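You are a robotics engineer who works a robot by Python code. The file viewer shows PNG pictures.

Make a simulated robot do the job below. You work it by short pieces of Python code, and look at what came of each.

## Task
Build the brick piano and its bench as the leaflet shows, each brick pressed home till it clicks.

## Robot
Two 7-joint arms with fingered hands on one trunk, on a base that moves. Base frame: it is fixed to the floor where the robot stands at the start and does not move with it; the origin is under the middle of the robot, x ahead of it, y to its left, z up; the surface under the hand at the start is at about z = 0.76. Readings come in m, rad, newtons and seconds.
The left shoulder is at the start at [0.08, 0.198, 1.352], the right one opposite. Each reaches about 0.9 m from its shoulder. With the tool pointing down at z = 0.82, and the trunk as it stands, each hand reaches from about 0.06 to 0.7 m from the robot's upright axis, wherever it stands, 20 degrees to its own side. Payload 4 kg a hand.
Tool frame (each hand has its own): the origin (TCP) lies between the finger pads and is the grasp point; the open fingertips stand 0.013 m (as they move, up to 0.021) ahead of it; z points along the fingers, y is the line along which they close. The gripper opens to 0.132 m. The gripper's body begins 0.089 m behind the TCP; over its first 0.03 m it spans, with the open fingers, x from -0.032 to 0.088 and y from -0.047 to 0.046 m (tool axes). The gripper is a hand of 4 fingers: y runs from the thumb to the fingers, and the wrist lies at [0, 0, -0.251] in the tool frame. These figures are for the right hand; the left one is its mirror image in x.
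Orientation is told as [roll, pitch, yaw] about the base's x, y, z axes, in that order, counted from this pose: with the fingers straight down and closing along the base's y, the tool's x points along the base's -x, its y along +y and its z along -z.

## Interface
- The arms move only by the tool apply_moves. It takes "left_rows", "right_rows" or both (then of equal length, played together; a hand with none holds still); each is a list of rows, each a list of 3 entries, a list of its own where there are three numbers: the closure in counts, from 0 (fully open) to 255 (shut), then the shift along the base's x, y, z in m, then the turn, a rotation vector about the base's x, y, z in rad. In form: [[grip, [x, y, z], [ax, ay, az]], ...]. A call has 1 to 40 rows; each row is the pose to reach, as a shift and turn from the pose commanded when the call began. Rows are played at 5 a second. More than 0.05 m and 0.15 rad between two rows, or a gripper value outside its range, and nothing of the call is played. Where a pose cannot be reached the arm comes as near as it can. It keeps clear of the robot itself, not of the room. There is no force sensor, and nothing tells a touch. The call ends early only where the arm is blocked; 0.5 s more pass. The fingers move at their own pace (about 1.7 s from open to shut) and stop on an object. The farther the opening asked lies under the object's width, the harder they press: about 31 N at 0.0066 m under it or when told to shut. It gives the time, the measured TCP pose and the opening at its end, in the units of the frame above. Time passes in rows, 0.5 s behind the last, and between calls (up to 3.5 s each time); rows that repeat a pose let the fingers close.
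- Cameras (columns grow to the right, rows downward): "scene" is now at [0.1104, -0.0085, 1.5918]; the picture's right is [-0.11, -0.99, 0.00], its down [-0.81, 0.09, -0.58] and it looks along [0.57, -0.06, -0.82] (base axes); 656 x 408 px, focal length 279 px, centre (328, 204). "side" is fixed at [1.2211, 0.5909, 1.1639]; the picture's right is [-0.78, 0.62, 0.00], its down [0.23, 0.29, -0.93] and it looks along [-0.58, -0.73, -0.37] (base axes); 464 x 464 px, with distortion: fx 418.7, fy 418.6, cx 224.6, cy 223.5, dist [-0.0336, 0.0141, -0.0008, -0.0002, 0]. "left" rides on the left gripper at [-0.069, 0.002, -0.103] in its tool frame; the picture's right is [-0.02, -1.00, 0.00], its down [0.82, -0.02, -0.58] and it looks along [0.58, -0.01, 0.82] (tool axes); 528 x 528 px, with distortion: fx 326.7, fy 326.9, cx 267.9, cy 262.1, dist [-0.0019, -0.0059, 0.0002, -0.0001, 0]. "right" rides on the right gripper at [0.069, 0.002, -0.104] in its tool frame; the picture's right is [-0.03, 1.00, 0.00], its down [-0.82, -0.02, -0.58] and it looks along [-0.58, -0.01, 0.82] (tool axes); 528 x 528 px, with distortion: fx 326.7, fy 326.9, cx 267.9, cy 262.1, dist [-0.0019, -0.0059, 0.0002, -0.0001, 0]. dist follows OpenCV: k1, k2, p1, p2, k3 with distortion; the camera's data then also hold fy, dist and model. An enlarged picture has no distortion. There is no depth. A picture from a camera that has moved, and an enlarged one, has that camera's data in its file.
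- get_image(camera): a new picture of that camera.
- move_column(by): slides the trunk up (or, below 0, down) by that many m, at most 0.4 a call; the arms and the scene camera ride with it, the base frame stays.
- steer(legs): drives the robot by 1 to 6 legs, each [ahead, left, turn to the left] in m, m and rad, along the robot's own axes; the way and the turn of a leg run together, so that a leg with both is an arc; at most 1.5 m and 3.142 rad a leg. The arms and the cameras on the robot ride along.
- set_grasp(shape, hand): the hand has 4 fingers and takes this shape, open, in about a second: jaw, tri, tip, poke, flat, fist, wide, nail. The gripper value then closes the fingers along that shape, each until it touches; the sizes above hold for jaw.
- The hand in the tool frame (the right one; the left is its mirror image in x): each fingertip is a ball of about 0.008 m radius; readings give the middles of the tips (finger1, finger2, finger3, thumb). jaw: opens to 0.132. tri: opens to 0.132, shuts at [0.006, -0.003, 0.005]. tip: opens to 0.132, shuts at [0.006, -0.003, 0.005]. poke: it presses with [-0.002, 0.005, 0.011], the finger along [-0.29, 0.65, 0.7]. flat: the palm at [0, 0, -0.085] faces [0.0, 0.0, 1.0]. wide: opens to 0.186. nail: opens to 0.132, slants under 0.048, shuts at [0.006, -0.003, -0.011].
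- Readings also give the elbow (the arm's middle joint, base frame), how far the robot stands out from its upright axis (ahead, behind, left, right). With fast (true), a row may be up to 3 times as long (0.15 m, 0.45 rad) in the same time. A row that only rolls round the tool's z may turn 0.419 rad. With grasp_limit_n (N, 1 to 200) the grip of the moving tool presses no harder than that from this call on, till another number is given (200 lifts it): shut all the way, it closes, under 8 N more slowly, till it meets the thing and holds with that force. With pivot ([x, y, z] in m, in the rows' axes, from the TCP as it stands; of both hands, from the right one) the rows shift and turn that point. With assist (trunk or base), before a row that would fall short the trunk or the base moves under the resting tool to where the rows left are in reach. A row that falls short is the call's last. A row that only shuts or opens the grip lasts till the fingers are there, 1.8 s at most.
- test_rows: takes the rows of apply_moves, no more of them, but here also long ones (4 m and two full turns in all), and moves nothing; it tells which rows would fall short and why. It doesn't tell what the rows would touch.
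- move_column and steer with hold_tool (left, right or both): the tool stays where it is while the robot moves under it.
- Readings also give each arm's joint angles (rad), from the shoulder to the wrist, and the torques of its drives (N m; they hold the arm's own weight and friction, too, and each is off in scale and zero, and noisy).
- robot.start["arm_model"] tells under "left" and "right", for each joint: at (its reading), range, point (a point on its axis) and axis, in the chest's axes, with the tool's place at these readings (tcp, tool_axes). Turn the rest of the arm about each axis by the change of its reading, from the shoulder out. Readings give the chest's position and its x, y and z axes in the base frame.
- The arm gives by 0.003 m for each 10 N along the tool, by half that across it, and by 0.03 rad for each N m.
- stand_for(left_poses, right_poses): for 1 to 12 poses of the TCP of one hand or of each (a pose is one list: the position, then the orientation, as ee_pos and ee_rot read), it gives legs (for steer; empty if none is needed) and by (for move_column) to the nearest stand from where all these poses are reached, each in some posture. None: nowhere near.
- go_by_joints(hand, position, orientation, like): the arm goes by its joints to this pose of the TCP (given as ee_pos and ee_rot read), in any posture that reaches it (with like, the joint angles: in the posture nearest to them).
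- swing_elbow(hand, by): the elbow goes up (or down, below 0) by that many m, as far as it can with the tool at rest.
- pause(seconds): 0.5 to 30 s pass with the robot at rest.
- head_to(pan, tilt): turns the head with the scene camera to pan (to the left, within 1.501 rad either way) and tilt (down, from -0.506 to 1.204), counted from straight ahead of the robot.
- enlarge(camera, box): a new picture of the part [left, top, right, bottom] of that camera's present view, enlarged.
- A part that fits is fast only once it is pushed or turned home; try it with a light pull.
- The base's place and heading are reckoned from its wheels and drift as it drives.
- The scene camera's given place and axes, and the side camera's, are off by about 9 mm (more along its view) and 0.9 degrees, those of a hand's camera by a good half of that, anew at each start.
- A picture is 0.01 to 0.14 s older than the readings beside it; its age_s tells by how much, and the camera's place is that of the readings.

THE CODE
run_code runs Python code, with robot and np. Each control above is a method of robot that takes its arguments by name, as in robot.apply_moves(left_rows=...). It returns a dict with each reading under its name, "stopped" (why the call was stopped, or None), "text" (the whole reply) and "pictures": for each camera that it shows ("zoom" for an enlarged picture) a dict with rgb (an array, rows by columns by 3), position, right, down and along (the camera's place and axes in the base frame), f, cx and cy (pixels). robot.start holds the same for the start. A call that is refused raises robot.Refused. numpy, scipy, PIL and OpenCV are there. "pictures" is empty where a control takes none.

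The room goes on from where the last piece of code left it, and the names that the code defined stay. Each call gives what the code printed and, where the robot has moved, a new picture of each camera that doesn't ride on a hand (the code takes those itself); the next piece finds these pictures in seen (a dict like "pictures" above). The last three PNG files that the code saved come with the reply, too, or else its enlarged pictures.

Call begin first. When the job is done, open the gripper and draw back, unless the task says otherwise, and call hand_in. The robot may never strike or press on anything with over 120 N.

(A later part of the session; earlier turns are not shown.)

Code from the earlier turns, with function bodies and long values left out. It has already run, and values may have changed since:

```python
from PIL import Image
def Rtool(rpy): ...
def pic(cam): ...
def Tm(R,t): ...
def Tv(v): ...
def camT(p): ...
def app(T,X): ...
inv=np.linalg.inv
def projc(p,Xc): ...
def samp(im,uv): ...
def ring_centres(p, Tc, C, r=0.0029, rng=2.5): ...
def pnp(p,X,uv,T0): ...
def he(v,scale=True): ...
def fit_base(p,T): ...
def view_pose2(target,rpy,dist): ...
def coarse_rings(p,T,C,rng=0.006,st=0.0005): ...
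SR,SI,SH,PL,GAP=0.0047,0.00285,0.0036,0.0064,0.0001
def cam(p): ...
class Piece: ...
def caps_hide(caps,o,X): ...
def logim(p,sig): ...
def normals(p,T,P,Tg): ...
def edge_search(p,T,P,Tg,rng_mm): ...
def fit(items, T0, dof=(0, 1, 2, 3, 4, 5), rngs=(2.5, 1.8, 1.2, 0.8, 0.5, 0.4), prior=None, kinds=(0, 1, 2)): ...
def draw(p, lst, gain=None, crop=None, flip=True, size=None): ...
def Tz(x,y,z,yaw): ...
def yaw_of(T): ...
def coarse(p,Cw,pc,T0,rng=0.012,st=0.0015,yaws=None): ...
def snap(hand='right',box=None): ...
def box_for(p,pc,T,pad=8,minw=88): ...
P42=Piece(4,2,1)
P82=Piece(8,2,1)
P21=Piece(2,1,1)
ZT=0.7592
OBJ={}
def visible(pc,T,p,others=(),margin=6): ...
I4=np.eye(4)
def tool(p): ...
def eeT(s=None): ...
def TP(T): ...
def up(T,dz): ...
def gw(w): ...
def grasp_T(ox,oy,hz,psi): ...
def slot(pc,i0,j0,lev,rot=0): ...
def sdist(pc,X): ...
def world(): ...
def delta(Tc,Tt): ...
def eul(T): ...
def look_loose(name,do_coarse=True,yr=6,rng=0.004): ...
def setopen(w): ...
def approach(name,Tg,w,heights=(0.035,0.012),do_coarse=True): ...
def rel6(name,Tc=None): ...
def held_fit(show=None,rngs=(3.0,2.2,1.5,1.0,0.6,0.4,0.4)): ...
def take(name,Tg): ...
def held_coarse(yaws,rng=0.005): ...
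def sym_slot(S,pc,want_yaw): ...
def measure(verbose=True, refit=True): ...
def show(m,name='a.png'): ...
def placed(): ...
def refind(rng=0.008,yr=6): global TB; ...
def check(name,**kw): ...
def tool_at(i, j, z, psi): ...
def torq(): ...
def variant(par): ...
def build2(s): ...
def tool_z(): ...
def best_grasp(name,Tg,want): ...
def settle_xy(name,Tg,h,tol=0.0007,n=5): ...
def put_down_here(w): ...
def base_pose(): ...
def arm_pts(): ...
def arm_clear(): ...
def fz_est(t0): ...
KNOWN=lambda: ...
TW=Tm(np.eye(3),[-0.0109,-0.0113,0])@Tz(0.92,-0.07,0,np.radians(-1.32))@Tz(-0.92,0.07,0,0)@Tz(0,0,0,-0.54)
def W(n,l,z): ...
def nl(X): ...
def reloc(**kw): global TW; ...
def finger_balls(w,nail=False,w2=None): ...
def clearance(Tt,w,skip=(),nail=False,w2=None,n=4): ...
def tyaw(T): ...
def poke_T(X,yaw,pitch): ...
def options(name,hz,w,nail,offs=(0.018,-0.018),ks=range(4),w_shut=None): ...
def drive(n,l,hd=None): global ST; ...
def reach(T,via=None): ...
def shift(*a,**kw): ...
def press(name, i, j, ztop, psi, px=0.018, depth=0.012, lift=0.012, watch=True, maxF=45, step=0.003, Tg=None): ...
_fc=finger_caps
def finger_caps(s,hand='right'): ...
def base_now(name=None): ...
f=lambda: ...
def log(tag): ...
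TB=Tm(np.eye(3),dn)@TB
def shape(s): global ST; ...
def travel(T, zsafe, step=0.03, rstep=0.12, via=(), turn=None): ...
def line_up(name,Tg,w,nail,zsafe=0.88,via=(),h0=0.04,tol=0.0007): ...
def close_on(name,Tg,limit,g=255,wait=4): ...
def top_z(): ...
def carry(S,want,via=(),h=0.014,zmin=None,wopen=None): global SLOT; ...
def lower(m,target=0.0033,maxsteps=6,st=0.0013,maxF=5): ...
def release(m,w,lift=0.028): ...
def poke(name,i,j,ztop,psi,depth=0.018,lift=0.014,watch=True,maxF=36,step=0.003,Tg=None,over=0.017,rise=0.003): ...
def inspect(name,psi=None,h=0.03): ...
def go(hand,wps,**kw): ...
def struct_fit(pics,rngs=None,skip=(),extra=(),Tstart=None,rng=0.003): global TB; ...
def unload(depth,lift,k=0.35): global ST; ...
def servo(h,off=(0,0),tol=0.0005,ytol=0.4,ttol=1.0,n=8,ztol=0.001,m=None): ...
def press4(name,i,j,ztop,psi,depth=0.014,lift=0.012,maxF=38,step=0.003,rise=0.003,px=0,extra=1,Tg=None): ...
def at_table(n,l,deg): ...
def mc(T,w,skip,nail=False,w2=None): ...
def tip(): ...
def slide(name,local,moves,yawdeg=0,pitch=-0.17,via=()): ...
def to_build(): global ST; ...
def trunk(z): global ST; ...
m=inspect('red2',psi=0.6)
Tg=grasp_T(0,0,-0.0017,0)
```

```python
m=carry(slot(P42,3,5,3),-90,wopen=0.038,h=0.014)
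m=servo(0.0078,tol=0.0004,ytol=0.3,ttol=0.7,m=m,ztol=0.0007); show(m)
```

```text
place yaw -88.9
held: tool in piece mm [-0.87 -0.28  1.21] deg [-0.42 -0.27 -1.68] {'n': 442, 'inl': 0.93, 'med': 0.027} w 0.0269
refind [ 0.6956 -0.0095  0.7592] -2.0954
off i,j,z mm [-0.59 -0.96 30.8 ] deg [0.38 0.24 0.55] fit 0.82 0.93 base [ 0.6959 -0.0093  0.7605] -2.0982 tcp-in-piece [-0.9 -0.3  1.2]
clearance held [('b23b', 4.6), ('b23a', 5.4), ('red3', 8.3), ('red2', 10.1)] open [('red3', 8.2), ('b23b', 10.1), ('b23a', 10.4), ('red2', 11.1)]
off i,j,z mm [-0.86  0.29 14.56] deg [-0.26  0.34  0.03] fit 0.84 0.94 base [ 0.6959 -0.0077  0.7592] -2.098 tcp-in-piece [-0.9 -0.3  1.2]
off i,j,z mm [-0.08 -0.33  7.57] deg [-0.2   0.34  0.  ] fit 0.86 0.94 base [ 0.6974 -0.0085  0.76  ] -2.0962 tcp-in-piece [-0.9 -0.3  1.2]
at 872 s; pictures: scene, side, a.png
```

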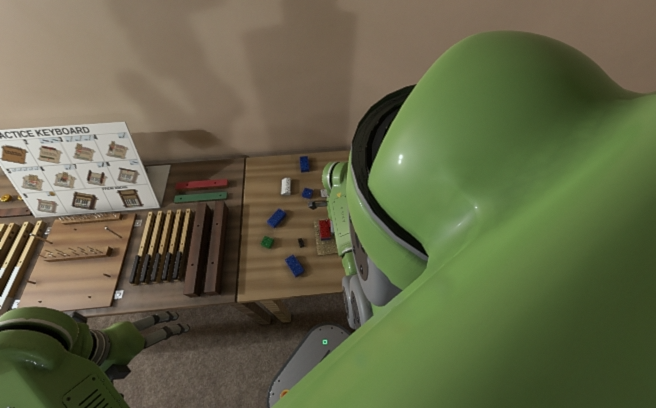

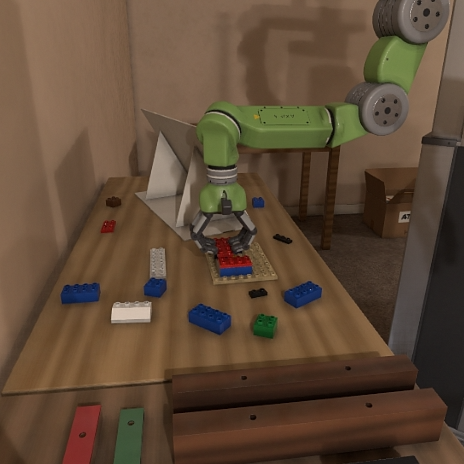

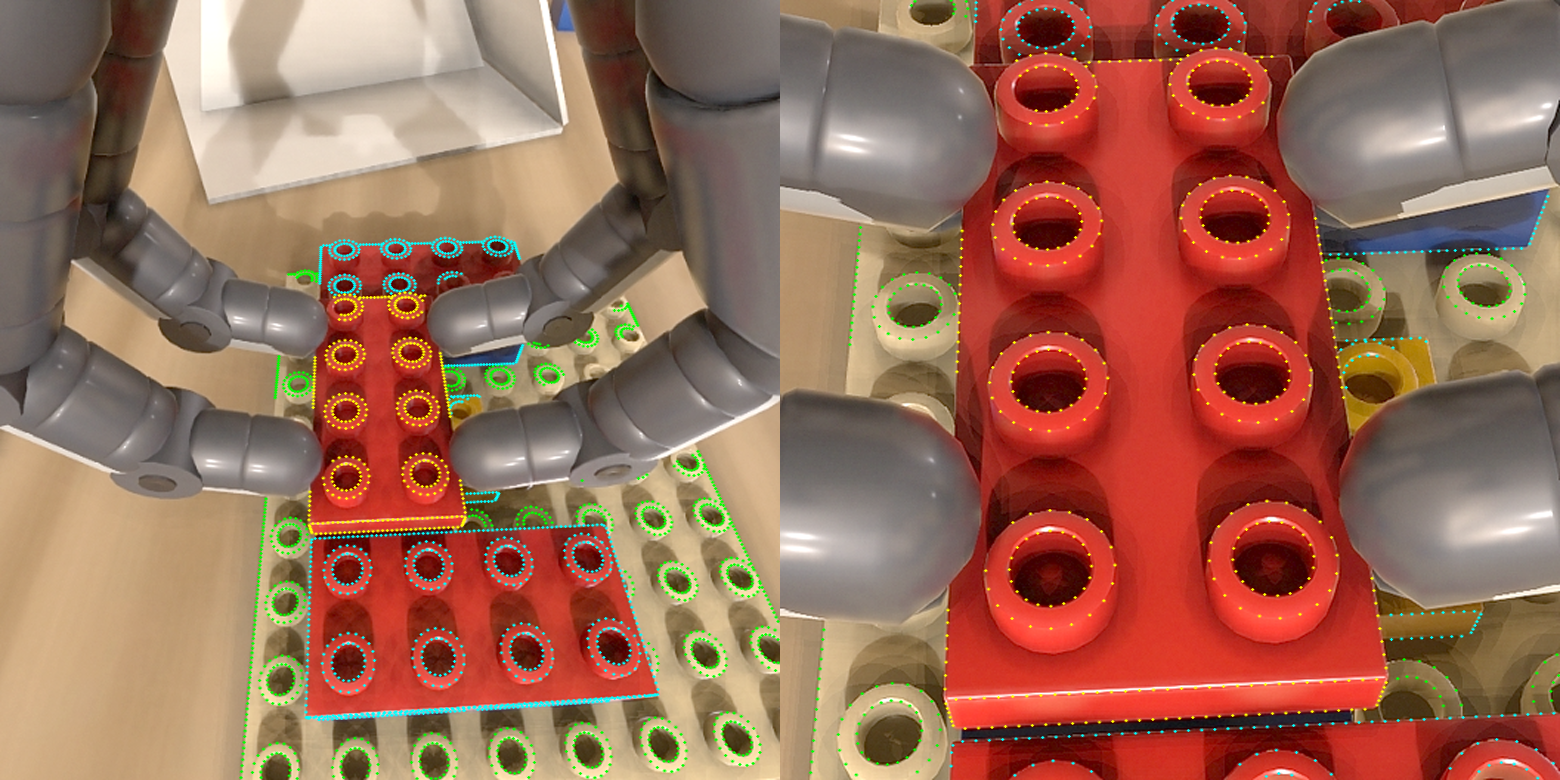

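```python
for k in range(7):
    m=lower(m,maxF=10,target=0.0035,maxsteps=1,st=0.0012)
    if m['e'][2]<0.0035 or np.degrees(np.hypot(*m['er'][:2]))>1.5: break
show(m)
```

```text
off i,j,z mm [ 0.03 -0.12  6.41] deg [-0.24  0.33  0.02] fit 0.85 0.95 base [ 0.6965 -0.0075  0.7589] -2.0959 tcp-in-piece [-0.9 -0.3  1.2]
   cmd 1.2 F [-0.   0.  -0.3]
off i,j,z mm [0.42 0.1  5.05] deg [-0.25  0.35  0.02] fit 0.86 0.95 base [ 0.6971 -0.0087  0.7596] -2.0963 tcp-in-piece [-0.9 -0.3  1.2]
   cmd 1.2 F [-2.4  2.7  4.9]
off i,j,z mm [-0.27  0.06  3.86] deg [-0.15  0.19  0.01] fit 0.85 0.96 base [ 0.6965 -0.0079  0.7584] -2.0953 tcp-in-piece [-0.9 -0.3  1.2]
   cmd 1.2 F [ 1.6 -2.5 -3. ]
off i,j,z mm [0.1  0.06 3.12] deg [-0.29  0.   -0.05] fit 0.85 0.95 base [ 0.6962 -0.0077  0.7596] -2.0963 tcp-in-piece [-0.9 -0.2  1.1]
   cmd 1.2 F [-1.1  1.9  4.9]
at 875 s; pictures: scene, side, a.png
```

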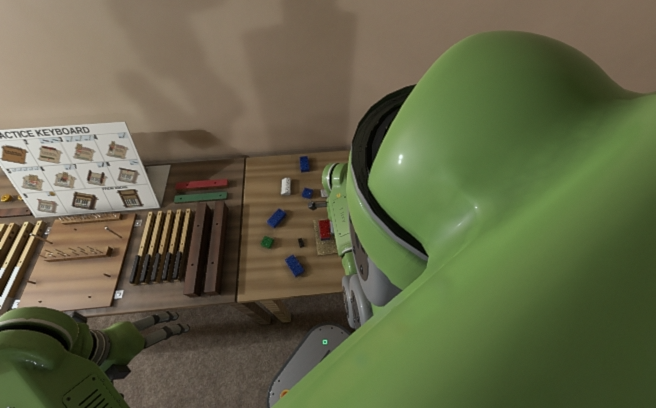

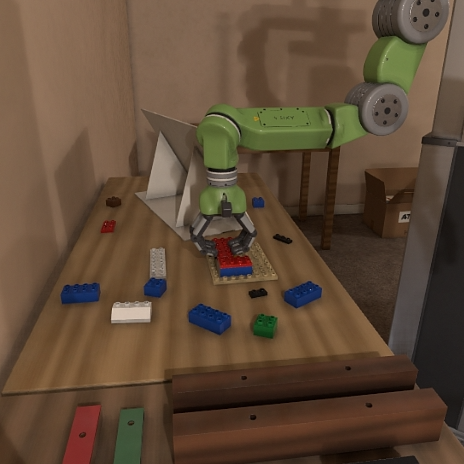

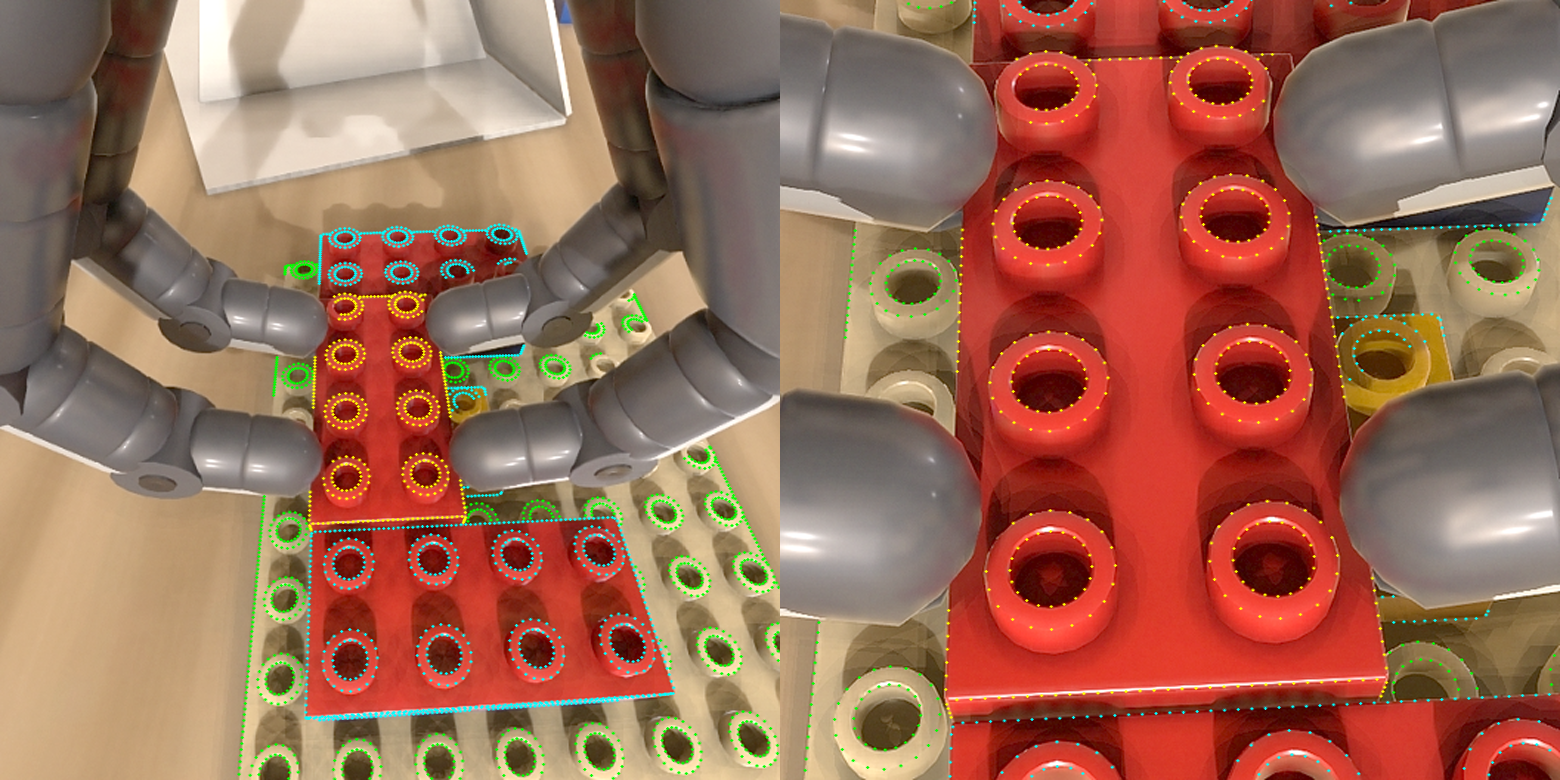

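```python
m=release(m,0.038)
assert m['e'][2]<0.0038 and np.hypot(*m['e'][:2])<0.001
press4('red4',4.5,5.5,PL*5,-np.pi/2,depth=0.021,maxF=40,Tg=Tz(0,0,0.002,0))
m=inspect('red4',psi=0)
for k in ('red3','red2','orange','b22a','b22c'): check(k,Tg=I4,rngs=(1,0.6,0.4))
```

```text
refind [ 0.6922 -0.0057  0.7592] -2.1181
red4 off i,j,z mm [0.07 0.01 3.22] deg [-0.38  0.06 -0.03] fit 0.81 0.92 base [ 0.6928 -0.0054  0.7597] -2.1142
   on-grid fit: z 3.32 deg [-0.49  0.15 -0.  ] corner gaps [3.54 3.27 3.37 3.1 ] 0.94
press clearance [('b23a', 6.7), ('b23b', 6.7), ('red3', 11.4), ('red2', 11.4)]
press at 4.5 5.5 left [ 0.2 -0.4 -8.1] 0.84
   depth 0 F [0.1 1.5 5.9] tcp over top 21.2
   on-grid fit: z 3.09 deg [-0.66 -0.07 -0.  ] corner gaps [3.24 2.87 3.32 2.95] 0.89
   depth 3 F [-1.3 -1.   7.6] tcp over top 19.5
   on-grid fit: z 2.15 deg [-0.99 -0.41 -0.  ] corner gaps [2.2  1.65 2.65 2.1 ] 0.88
   depth 6 F [-1.6  1.  12.5] tcp over top 17.5
   on-grid fit: z 0.15 deg [-0.54 -0.4   0.  ] corner gaps [ 0.07 -0.22  0.52  0.22] 0.87
   depth 9 F [ 1.3  0.4 14. ] tcp over top 17.3
   on-grid fit: z 0.13 deg [-0.41 -0.36  0.  ] corner gaps [ 0.04 -0.18  0.43  0.21] 0.85
refind [ 0.6928 -0.0052  0.7592] -2.1181
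baseplate n,l [0.601 0.362] 1.1
red4 off i,j,z mm [-0.    0.19 -0.17] deg [-0.13 -0.14 -0.15] fit 0.87 0.97 base [ 0.6933 -0.0062  0.76  ] -2.1144
   on-grid fit: z 0.07 deg [-0.37  0.04 -0.  ] corner gaps [ 0.19 -0.01  0.15 -0.05] 0.95
red3 off i,j,z mm [0.03 0.05 0.03] deg [ 0.33 -0.14 -0.05] fit 0.86 0.92 base [ 0.6933 -0.0062  0.7601] -2.1148
   on-grid fit: z 0.07 deg [-0.09  0.22 -0.  ] corner gaps [ 0.22  0.17 -0.02 -0.07] 0.92
red2 off i,j,z mm [ 0.    0.09 -0.03] deg [0.29 0.07 0.08] fit 0.86 0.9 base [ 0.6933 -0.0062  0.7601] -2.1145
   on-grid fit: z 0.07 deg [0.07 0.11 0.  ] corner gaps [ 0.11  0.15 -0.01  0.03] 0.91
orange off i,j,z mm [-0.01 -0.01  0.24] deg [ 0.4  -0.02  0.22] fit 0.87 0.89 base [ 0.6933 -0.0062  0.7601] -2.1145
   on-grid fit: z 0.25 deg [ 0.05 -0.5  -0.  ] corner gaps [0.1  0.13 0.37 0.4 ] 0.89
b22a off i,j,z mm [-0.24  0.28 -1.22] deg [ 0.27  0.1  -0.3 ] fit 0.86 0.98 base [ 0.6933 -0.0062  0.7601] -2.1144
   on-grid fit: z -0.22 deg [0.9  0.92 0.  ] corner gaps [-0.22  0.28 -0.73 -0.23] 0.92
b22c off i,j,z mm [ 0.11  0.21 -0.47] deg [0.29 0.17 0.21] fit 0.86 0.88 base [ 0.6933 -0.0062  0.7601] -2.1144
   on-grid fit: z -0.15 deg [0.89 0.89 0.01] corner gaps [-0.15  0.34 -0.64 -0.15] 0.89
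at 903 s; pictures: scene, side, a.png
```

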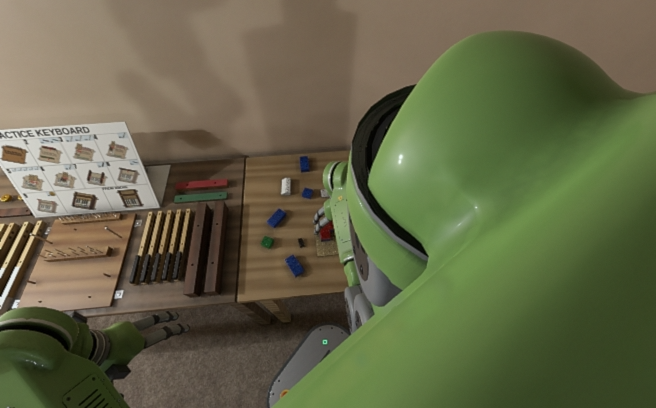

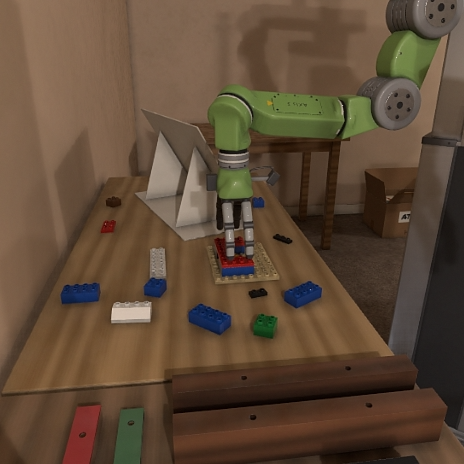

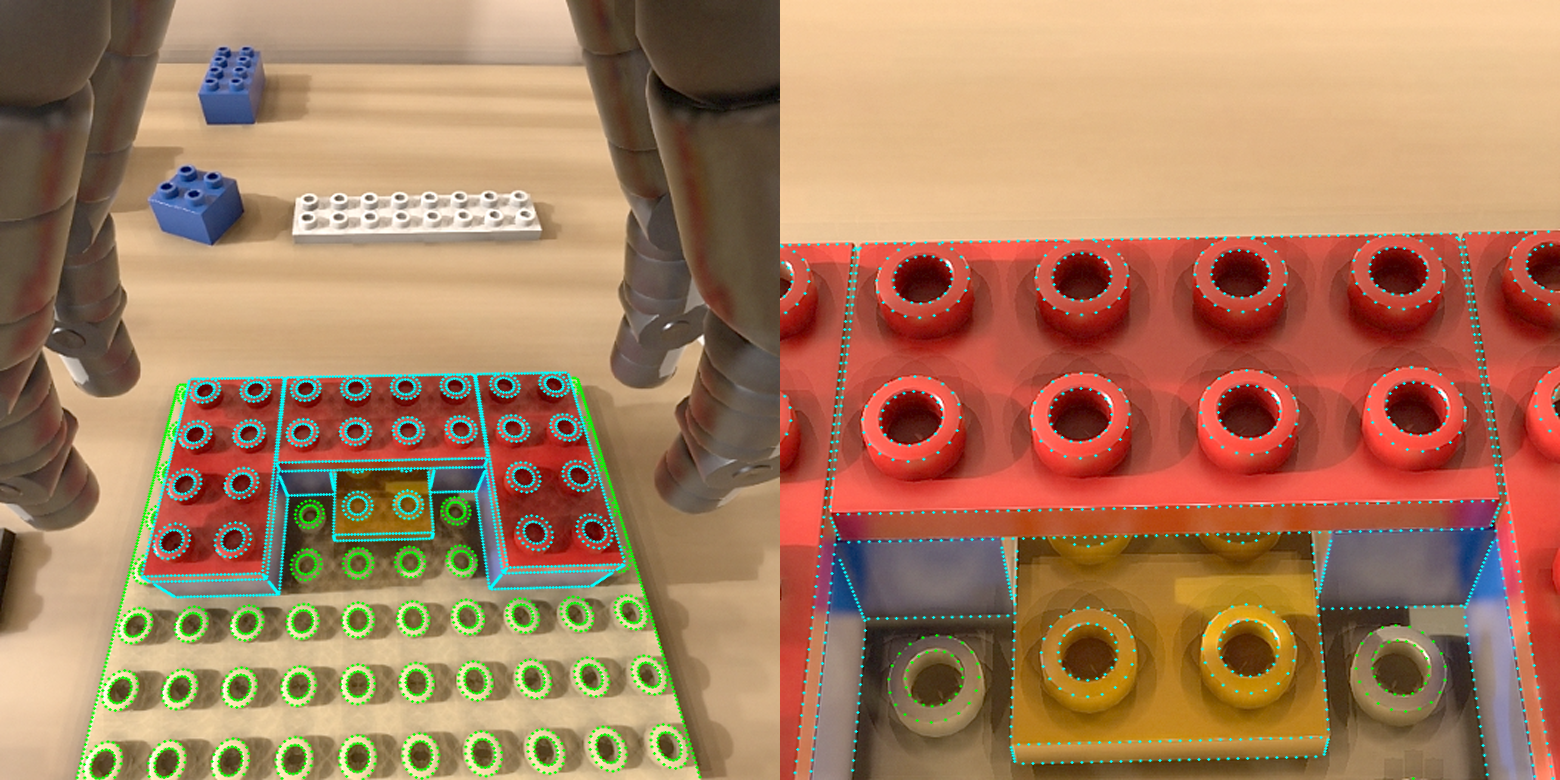

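```python
Tg=best_grasp('white',grasp_T(0,0,-0.0017,0),yaw_of(TW)-1.57); print(tyaw(OBJ['white'][1]@Tg),reach(OBJ['white'][1]@Tg))
line_up('white',Tg,0.041,True,zsafe=0.84)
close_on('white',Tg,5,wait=5)
m=carry(slot(P82,1,3,4),-90,wopen=0.038,h=0.012)
```

```text
-88.4 every row is in reach
white [ 0.8292 -0.1133  0.7588] 1.0366 {'n': 990, 'inl': 0.91, 'med': 0.05}
white [ 0.8294 -0.1136  0.7595] 1.0365 {'n': 985, 'inl': 0.86, 'med': 0.074}
arm axis to leaflet 0.146 seg 4 pts(n,l,z) [[0.329, 0.345, 1.404], [0.377, 0.345, 1.243], [0.477, 0.345, 1.103], [0.775, 0.346, 1.029]]
clearance [('table', 0.5), ('base', 46.8), ('red4', 50.5), ('red2', 50.9)]
white [ 0.8294 -0.1123  0.7593] 1.0364 {'n': 983, 'inl': 0.94, 'med': 0.046}
white [ 0.83   -0.1127  0.7595] 1.0368 {'n': 983, 'inl': 0.93, 'med': 0.052}
left [-0.5  0.1 -0.8] [2. 4. 2.]
white [ 0.8299 -0.1123  0.7597] 1.0377 {'n': 982, 'inl': 0.93, 'med': 0.047}
at grasp [-0.4  0.6 -0.4]
shut 0.0278 [[0.0179, 0.0202, -0.0121], [-0.0181, 0.0214, -0.0122], [-0.0186, -0.0206, -0.0107], [0.0182, -0.0213, -0.0122]]
held: tool in piece mm [-0.13  0.34 -0.45] deg [  0.33  -0.1  179.84] {'n': 890, 'inl': 0.94, 'med': 0.045} w 0.0278
held: tool in piece mm [0.02 0.3  0.52] deg [ -0.12   0.06 178.83] {'n': 896, 'inl': 0.94, 'med': 0.043} w 0.0272
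held: tool in piece mm [0.01 0.3  0.5 ] deg [ -0.17   0.12 178.83] {'n': 895, 'inl': 0.93, 'med': 0.045} w 0.0271
held: tool in piece mm [-0.02  0.33  0.45] deg [ -0.07  -0.01 178.82] {'n': 896, 'inl': 0.93, 'med': 0.045} w 0.0271
held: tool in piece mm [-0.04  0.39  0.41] deg [  0.19  -0.19 178.81] {'n': 895, 'inl': 0.92, 'med': 0.047} w 0.0271
underside over table mm 11.4
place yaw -89.9
held: tool in piece mm [0.01 0.45 0.6 ] deg [  0.     0.04 178.8 ] {'n': 895, 'inl': 0.92, 'med': 0.043} w 0.0273
refind [ 0.6933 -0.0042  0.7592] -2.1144
off i,j,z mm [-0.09 -1.63 30.54] deg [ 0.14 -0.09  0.18] fit 0.88 0.92 base [ 0.6931 -0.0049  0.7592] -2.1142 tcp-in-piece [0.  0.5 0.6]
clearance held [('red4', 2.1), ('b23a', 7.8), ('b23b', 7.9), ('red2', 11.5)] open [('red4', 1.0), ('b23b', 7.4), ('b23a', 7.4), ('red2', 11.3)]
off i,j,z mm [ 0.58 -0.55 12.79] deg [-0.14 -0.04 -0.36] fit 0.84 0.92 base [ 0.6928 -0.0055  0.7584] -2.1134 tcp-in-piece [-0.   0.5  0.6]
at 931 s; pictures: scene, side, a.png
```

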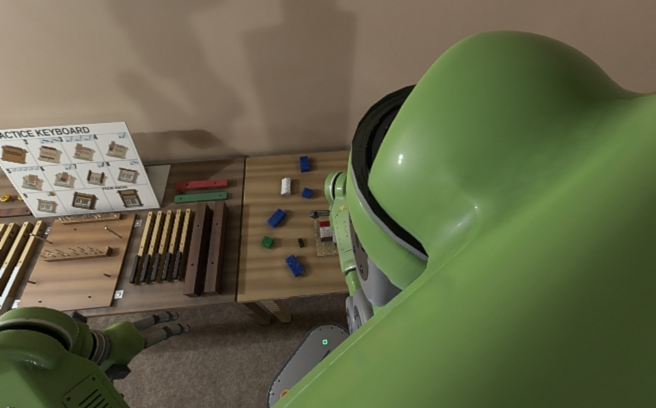

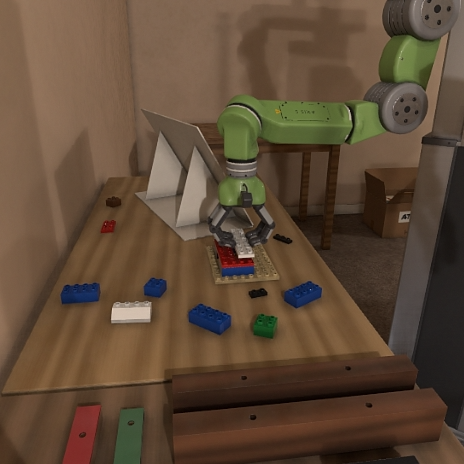

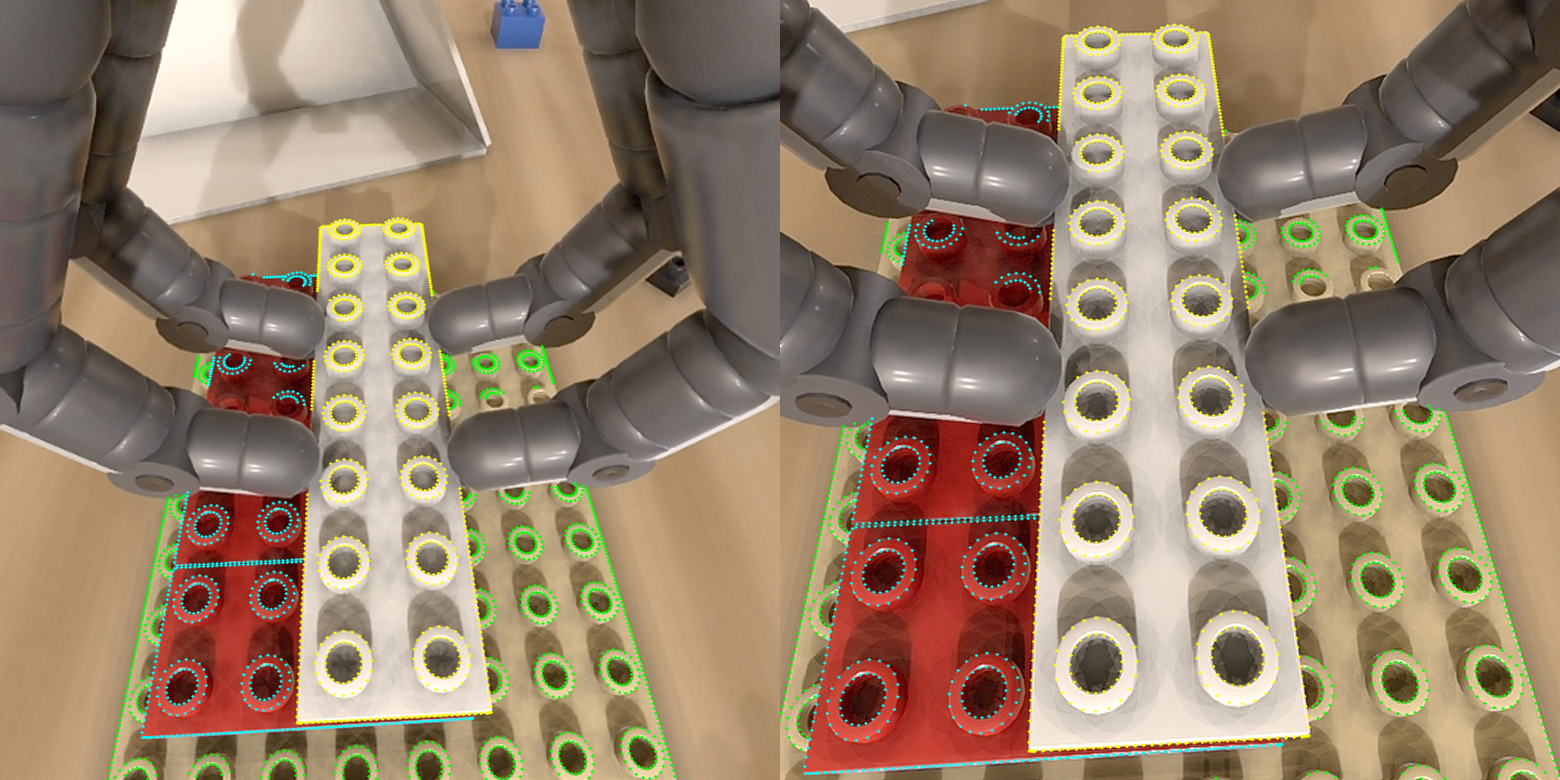

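```python
m=servo(0.006,tol=0.0005,ytol=0.3,ttol=0.5,m=m)
m=lower(m,maxF=10,target=0.0035,st=0.0011)
assert m['e'][2]<0.0037
m=release(m,0.037)
```

```text
off i,j,z mm [-0.1   0.24  4.98] deg [-0.16 -0.08  0.23] fit 0.86 0.93 base [ 0.6925 -0.0062  0.7592] -2.1127 tcp-in-piece [0.  0.5 0.6]
off i,j,z mm [0.63 0.67 5.43] deg [-0.6  -0.51  0.21] fit 0.83 0.94 base [ 0.6941 -0.005   0.7606] -2.1149 tcp-in-piece [0.  0.5 0.7]
off i,j,z mm [0.01 0.14 6.2 ] deg [-0.1  -0.08 -0.29] fit 0.87 0.91 base [ 0.6936 -0.0054  0.7591] -2.1142 tcp-in-piece [0.  0.5 0.8]
off i,j,z mm [ 0.2  -0.33  4.91] deg [-0.1  -0.06 -0.31] fit 0.86 0.91 base [ 0.6935 -0.0049  0.759 ] -2.114 tcp-in-piece [0.1 0.5 0.8]
   cmd 1.1 F [-1.4  0.   2.1]
off i,j,z mm [-0.45  0.09  4.17] deg [-0.12 -0.08 -0.32] fit 0.87 0.93 base [ 0.6926 -0.0063  0.7602] -2.113 tcp-in-piece [0.  0.5 0.8]
   cmd 2.2 F [-0.9 -0.1  1.4]
off i,j,z mm [-0.13 -0.04  3.55] deg [-0.03  0.11 -0.02] fit 0.87 0.92 base [ 0.6926 -0.0047  0.7594] -2.1198 tcp-in-piece [0.  0.5 0.6]
   cmd 3.3 F [-1.2  0.8  4.8]
off i,j,z mm [-0.12 -0.05  3.5 ] deg [-0.01  0.14 -0.02] fit 0.87 0.91 base [ 0.6925 -0.0048  0.7594] -2.12 tcp-in-piece [-0.   0.6  0.5]
   cmd 4.4 F [ 0.9 -0.5  3.6]
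off i,j,z mm [-0.15 -0.06  3.42] deg [ 0.29  0.16 -0.03] fit 0.85 0.91 base [ 0.6925 -0.0048  0.7594] -2.1199 tcp-in-piece [-0.1  0.5  0.3]
   cmd 5.5 F [1.5 0.3 5.9]
refind [ 0.6935 -0.0048  0.7592] -2.1155
white off i,j,z mm [-0.09 -0.04  3.39] deg [ 0.32  0.08 -0.01] fit 0.89 0.89 base [ 0.6934 -0.0054  0.7583] -2.1187
   on-grid fit: z 3.25 deg [-0.53  0.04 -0.  ] corner gaps [3.44 3.15 3.35 3.06] 0.86
at 941 s; pictures: scene, side, a.png
```

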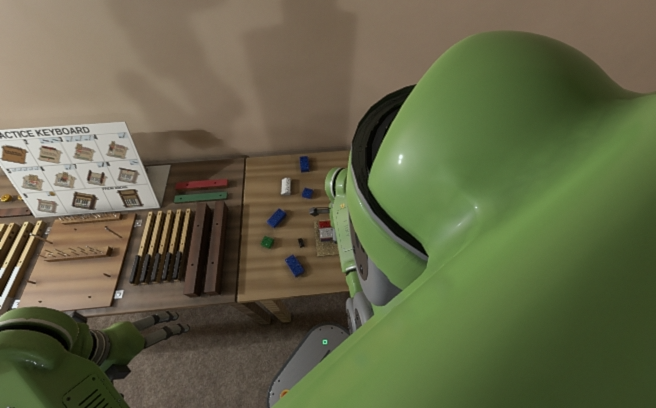

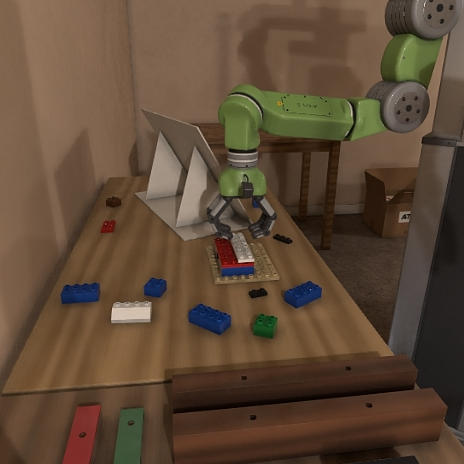

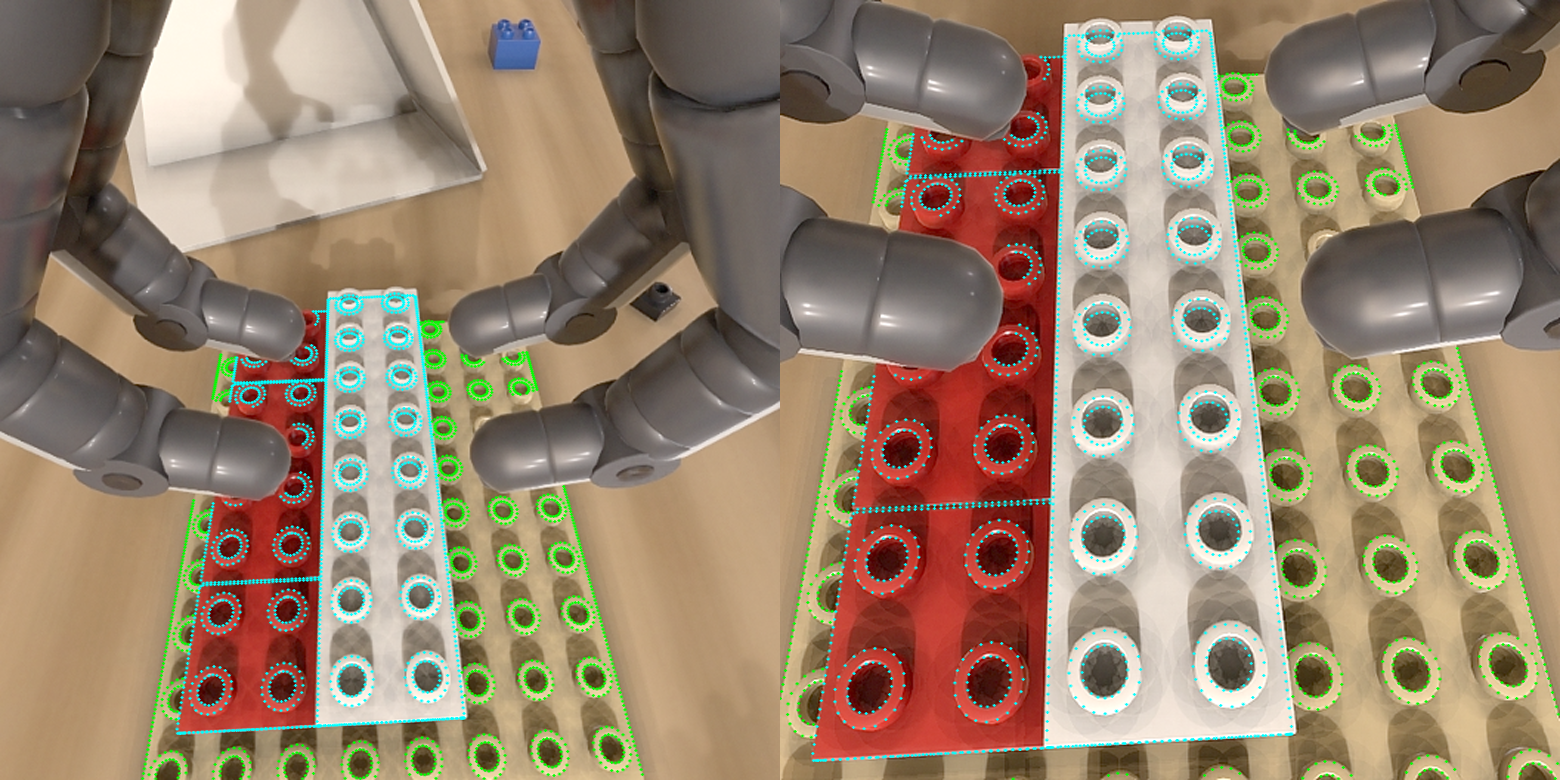

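```python
press4('white',4.5,3.5,PL*6,-np.pi/2,depth=0.021,maxF=40,Tg=Tz(0,0,0.002,0))
press4('white',3,3.5,PL*6,-np.pi/2,depth=0.012,maxF=30,Tg=I4,rise=0.003,extra=9,step=0.005)
press4('white',6,3.5,PL*6,-np.pi/2,depth=0.012,maxF=30,Tg=I4,rise=0.003,extra=9,step=0.005)
m=inspect('white',psi=0)
```

```text
press clearance [('red4', 14.8), ('red3', 15.2), ('red2', 15.2), ('b23a', 18.8)]
press at 4.5 3.5 left [ 0.3 -0.5 -7.9] 0.84
   depth 0 F [-2.2 -0.2  7. ] tcp over top 21.7
   on-grid fit: z 3.36 deg [-0.57  0.07 -0.  ] corner gaps [3.59 3.27 3.44 3.12] 0.83
   depth 3 F [-2.   1.1 14.2] tcp over top 21.7
   on-grid fit: z 3.06 deg [0.06 0.21 0.  ] corner gaps [3.28 3.31 2.82 2.85] 0.83
   depth 6 F [-3.   0.6 18.6] tcp over top 21.3
   on-grid fit: z 2.85 deg [0.64 0.3  0.  ] corner gaps [3.01 3.36 2.34 2.7 ] 0.85
   depth 9 F [-3.   1.8 23.7] tcp over top 20.1
   on-grid fit: z 1.56 deg [1.84 0.84 0.01] corner gaps [1.98 3.   0.12 1.13] 0.78
   depth 12 F [-4.6  4.9 29.3] tcp over top 17.2
   on-grid fit: z 0.22 deg [-0.6   0.19 -0.  ] corner gaps [ 0.59  0.26  0.18 -0.15] 0.82
   depth 15 F [-4.9  1.7 29.4] tcp over top 17.1
   on-grid fit: z 0.17 deg [-0.55  0.15 -0.  ] corner gaps [ 0.48  0.18  0.15 -0.15] 0.82
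   depth 18 F [-8.3  1.3 37. ] tcp over top 16.9
   on-grid fit: z 0.1 deg [-0.44 -0.02 -0.  ] corner gaps [ 0.2  -0.04  0.24 -0.  ] 0.84
refind [ 0.6925 -0.0051  0.7592] -2.1228
baseplate n,l [0.6   0.362] 0.8
press clearance [('red3', 6.7), ('b22a', 13.1), ('red4', 14.3), ('b23a', 18.7)]
press at 3 3.5 left [-0.1 -0.5 -5.2] 0.86
   depth 2 F [ 0.1 -2.7 -2.6] tcp over top 18.0
   on-grid fit: z 0.01 deg [-0.2   0.02 -0.  ] corner gaps [ 0.09 -0.02  0.05 -0.06] 0.81
   depth 7 F [-0.9 -1.9  8.4] tcp over top 17.6
   on-grid fit: z 0.04 deg [-0.22  0.03 -0.  ] corner gaps [ 0.13  0.01  0.07 -0.05] 0.8
   depth 12 F [-5.5  2.1 26.5] tcp over top 18.8
   on-grid fit: z -0.0 deg [-0.23  0.03 -0.  ] corner gaps [ 0.1  -0.03  0.02 -0.1 ] 0.82
refind [ 0.6934 -0.0041  0.7592] -2.1106
baseplate n,l [0.601 0.363] 1.5
press clearance [('red2', 6.7), ('b22c', 13.1), ('red4', 14.3), ('b23b', 18.7)]
press at 6 3.5 left [ 0.3  0.1 -5.8] 0.88
   depth 2 F [-0.3  0.2 -0. ] tcp over top 18.5
   on-grid fit: z 0.25 deg [-0.82  0.41 -0.01] corner gaps [ 0.92  0.47  0.02 -0.43] 0.84
   depth 7 F [-0.9  1.3  7.9] tcp over top 17.6
   on-grid fit: z 0.41 deg [-0.73  0.48 -0.  ] corner gaps [ 1.15  0.75  0.08 -0.32] 0.85
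   depth 12 F [-1.2  1.9 19.4] tcp over top 17.5
   on-grid fit: z 0.27 deg [-0.65  0.4  -0.  ] corner gaps [ 0.89  0.54 -0.   -0.36] 0.87
refind [ 0.6931 -0.0059  0.7592] -2.1228
baseplate n,l [0.601 0.362] 0.8
white off i,j,z mm [0.03 0.06 0.05] deg [ 0.57 -0.03 -0.01] fit 0.86 0.88 base [ 0.6939 -0.0063  0.7596] -2.1183
   on-grid fit: z 0.12 deg [-0.48  0.02  0.  ] corner gaps [ 0.27  0.    0.23 -0.04] 0.86
at 988 s; pictures: scene, side, a.png
```

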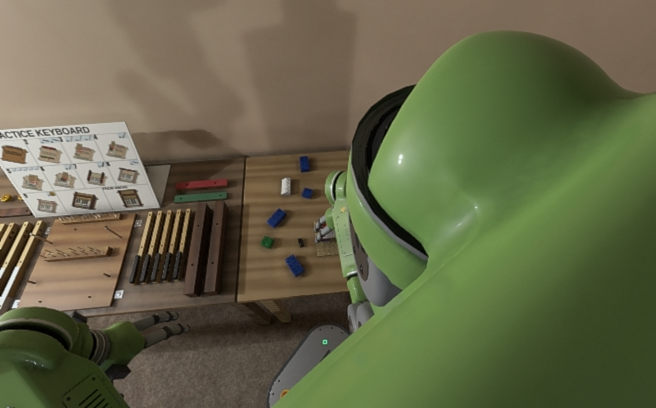

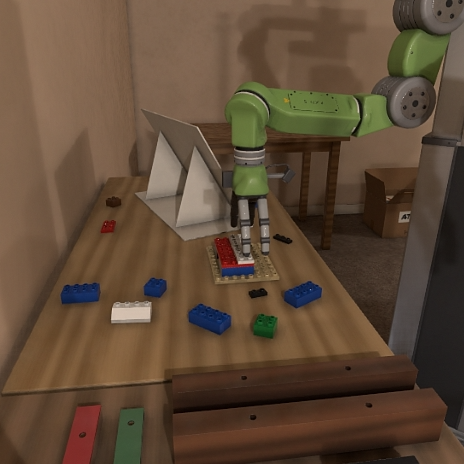

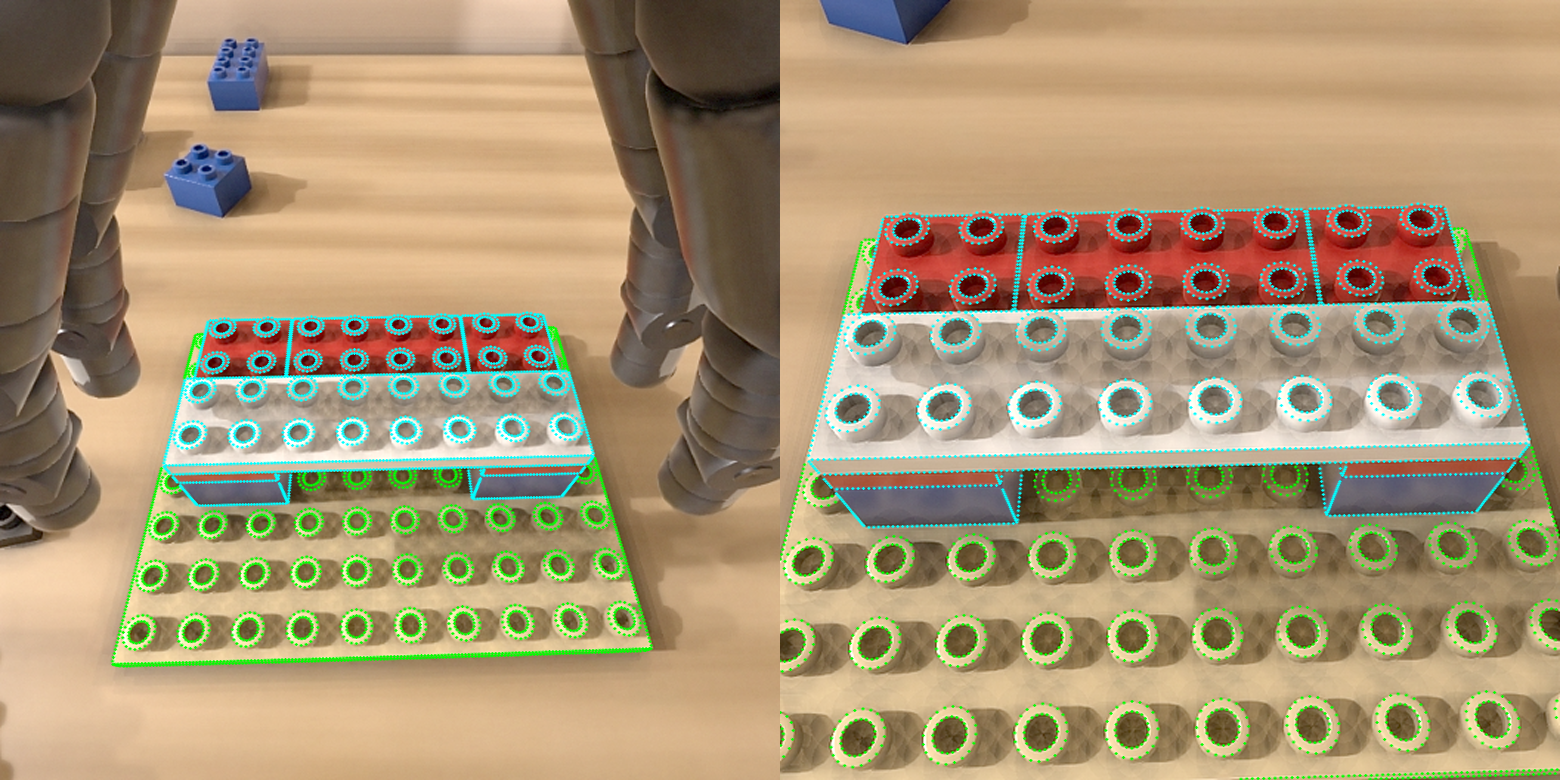

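```python
options('k2',-0.0019,0.026,True,ks=(0,2),w_shut=0.0); options('k3',-0.0019,0.026,True,ks=(0,2),offs=(0,))
for k in (0,2):
    Tt=up(TB@slot(P21,2,4,5)@grasp_T(0,0,0.0009,k*np.pi/2)@Tz(-0.018,0,0,0),0.0033); print(tyaw(Tt),clearance(Tt,0.010,w2=-0.004,nail=True,n=2),clearance(Tt,0.022,nail=True,n=2))
    print(reach(OBJ['k3'][1]@grasp_T(0,0,-0.002,k*np.pi/2),via=Tm(Rtool([0,0,yaw_of(TW)]),W(0.52,0.30,0.85))))
```

```text
0 0.018 -167.9 [('b24c', -10.1), ('base', -1.2), ('table', -0.0), ('white', 1.8)] [('b24c', -6.7), ('table', -0.0)]
0 -0.018 -167.9 [('table', -0.0), ('white', 1.8), ('base', 4.6), ('red3', 5.1)] [('table', -0.0), ('white', 13.7)]
2 0.018 12.1 [('table', -0.0), ('white', 1.8), ('base', 4.6), ('red3', 5.1)] [('table', -0.0), ('white', 13.7)]
2 -0.018 12.1 [('b24c', -10.1), ('base', -1.2), ('table', -0.0), ('white', 1.8)] [('b24c', -6.7), ('table', -0.0)]
0 0 125.4 [('table', -0.0), ('base', 13.5), ('leaf', 35.5), ('white', 44.2)] 
2 0 -54.6 [('table', -0.0), ('base', 13.5), ('white', 44.2), ('red2', 45.3)] 
-88.9 [('white', 1.6), ('red3', 8.5)] [('white', 1.6), ('red4', 8.0)]
every row is in reach
91.1 [('white', 3.0), ('red3', 8.5)] [('white', 1.6), ('red4', 8.0)]
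every row is in reach
at 988 s; pictures: scene, side
```

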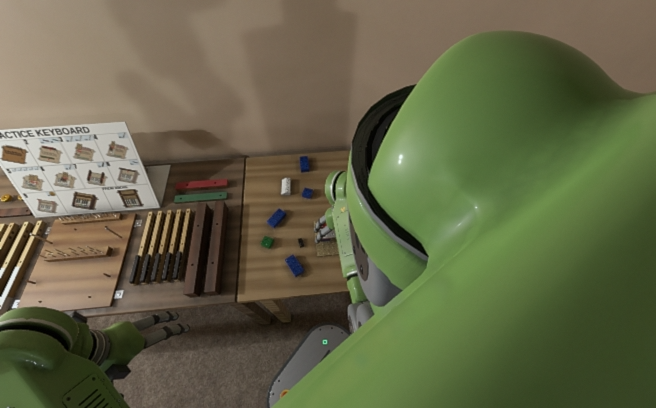

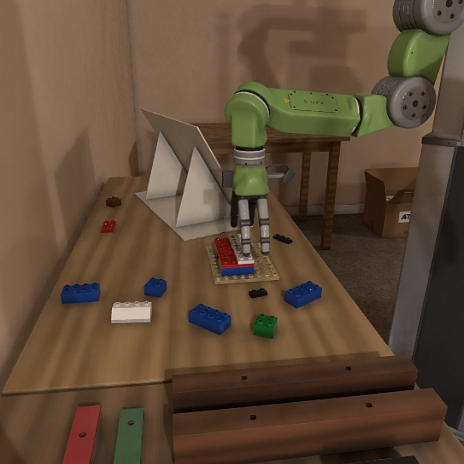

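```python
_fc0=_fc
def _fc(s,hand='right'):
    caps=[]
    for x,y,z in s[hand+'_fingertips']:
        sg=np.sign(y); nail=z<-0.004; t=np.array([x,y,z])
        if nail: ang=np.radians(np.interp(abs(y),[0.015,0.03],[76,70])); a2=np.radians(np.interp(abs(y),[0.005,0.0155,0.0245,0.03],[38,33,26,22])); L1,L2=0.0228,0.0345
        else: ang=np.radians(np.interp(abs(y),[0.008,0.025,0.04,0.074],[52,49,38,15])); a2=ang-np.radians(31); L1,L2=0.0215,0.035
        j1=t+L1*np.array([0,sg*np.sin(ang),-np.cos(ang)]); j2=j1+L2*np.array([0,sg*np.sin(a2),-np.cos(a2)])
        caps+=[(t,j1,0.0098),(j1,j2,0.0115),(j2,np.array([x,sg*0.031,-0.087]),0.012)]
    return caps
def poke_clear(Tt,skip=()):
    C=[];R=[]
    for a,b,r in finger_caps({'right_shape':'poke'}):
        for t in np.linspace(0,1,8): C.append(a+(b-a)*t);R.append(r-0.0018)
    C=app(Tt,np.array(C));R=np.array(R)
    return sorted([(round(float((sdist(pc,app(inv(T),C))-R).min())*1000,1),k) for k,(pc,T) in world().items() if k not in skip])[:4]
yw=yaw_of(TW)+np.radians(12)
travel(up(poke_T(OBJ['k2'][1][:3,3],yw,0),0.075),0.85); p,z,T=look_loose('k2',yr=10); Tw=tool(p)
left=np.array([-np.sin(yw),np.cos(yw),0]); X0=T[:3,3]-left*0.019+[0,0,0.0114]; X0[2]=ZT+0.0114
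print(poke_clear(poke_T(X0,yw,0)),poke_clear(poke_T(X0+left*0.02,yw,0),['k2']))
Image.fromarray(draw(z,[(P21,inv(cam(p))@T,(255,255,0))],size=700)).save('a.png')
```

```text
k2 [0.7534 0.1091 0.7592] 2.7933 {'n': 240, 'inl': 0.93, 'med': 0.051}
[(3.5, 'k2'), (5.9, 'white'), (9.5, 'red3'), (14.6, 'b23a')] [(17.0, 'white'), (20.6, 'b24c'), (21.2, 'red3'), (26.7, 'b23a')]
at 990 s; pictures: scene, side, a.png
```

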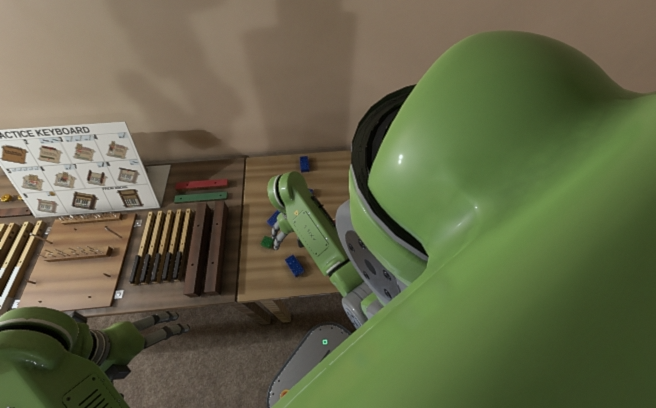

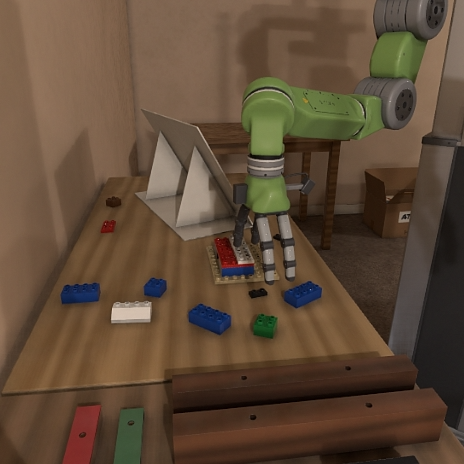

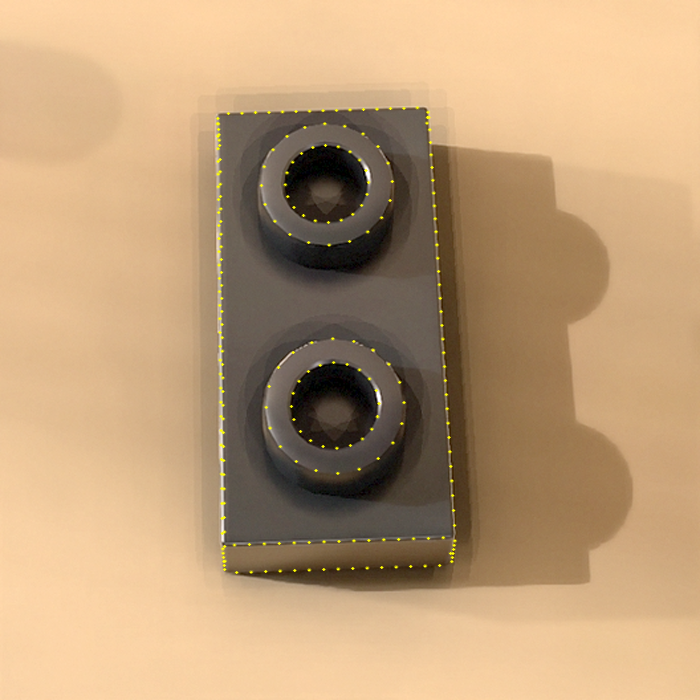

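```python
import inspect as _ins
p=snap()
Image.fromarray(draw(p,[(pc_,inv(cam(p))@T_,(255,255,0)) for k,(pc_,T_) in world().items()],size=1000)).save('r.png')
Image.fromarray(pic('scene')['rgb']).save('s.png')
print(nl(OBJ['k2'][1][:3,3]),nl(X0),X0,left,yw,tyaw(eeT()),nl(eeT()[:3,3]),eeT()[2,3])
print(poke_clear(poke_T(X0,yw,0)))
```

```text
[0.591 0.491] [0.594 0.472] [0.7467 0.0913 0.7706] [0.3498 0.9368 0.    ] -0.3573386916872017 11.8 [0.587 0.491] 0.8408
[(3.5, 'k2'), (5.9, 'white'), (9.5, 'red3'), (14.6, 'b23a')]
at 990 s; pictures: r.png, s.png
```

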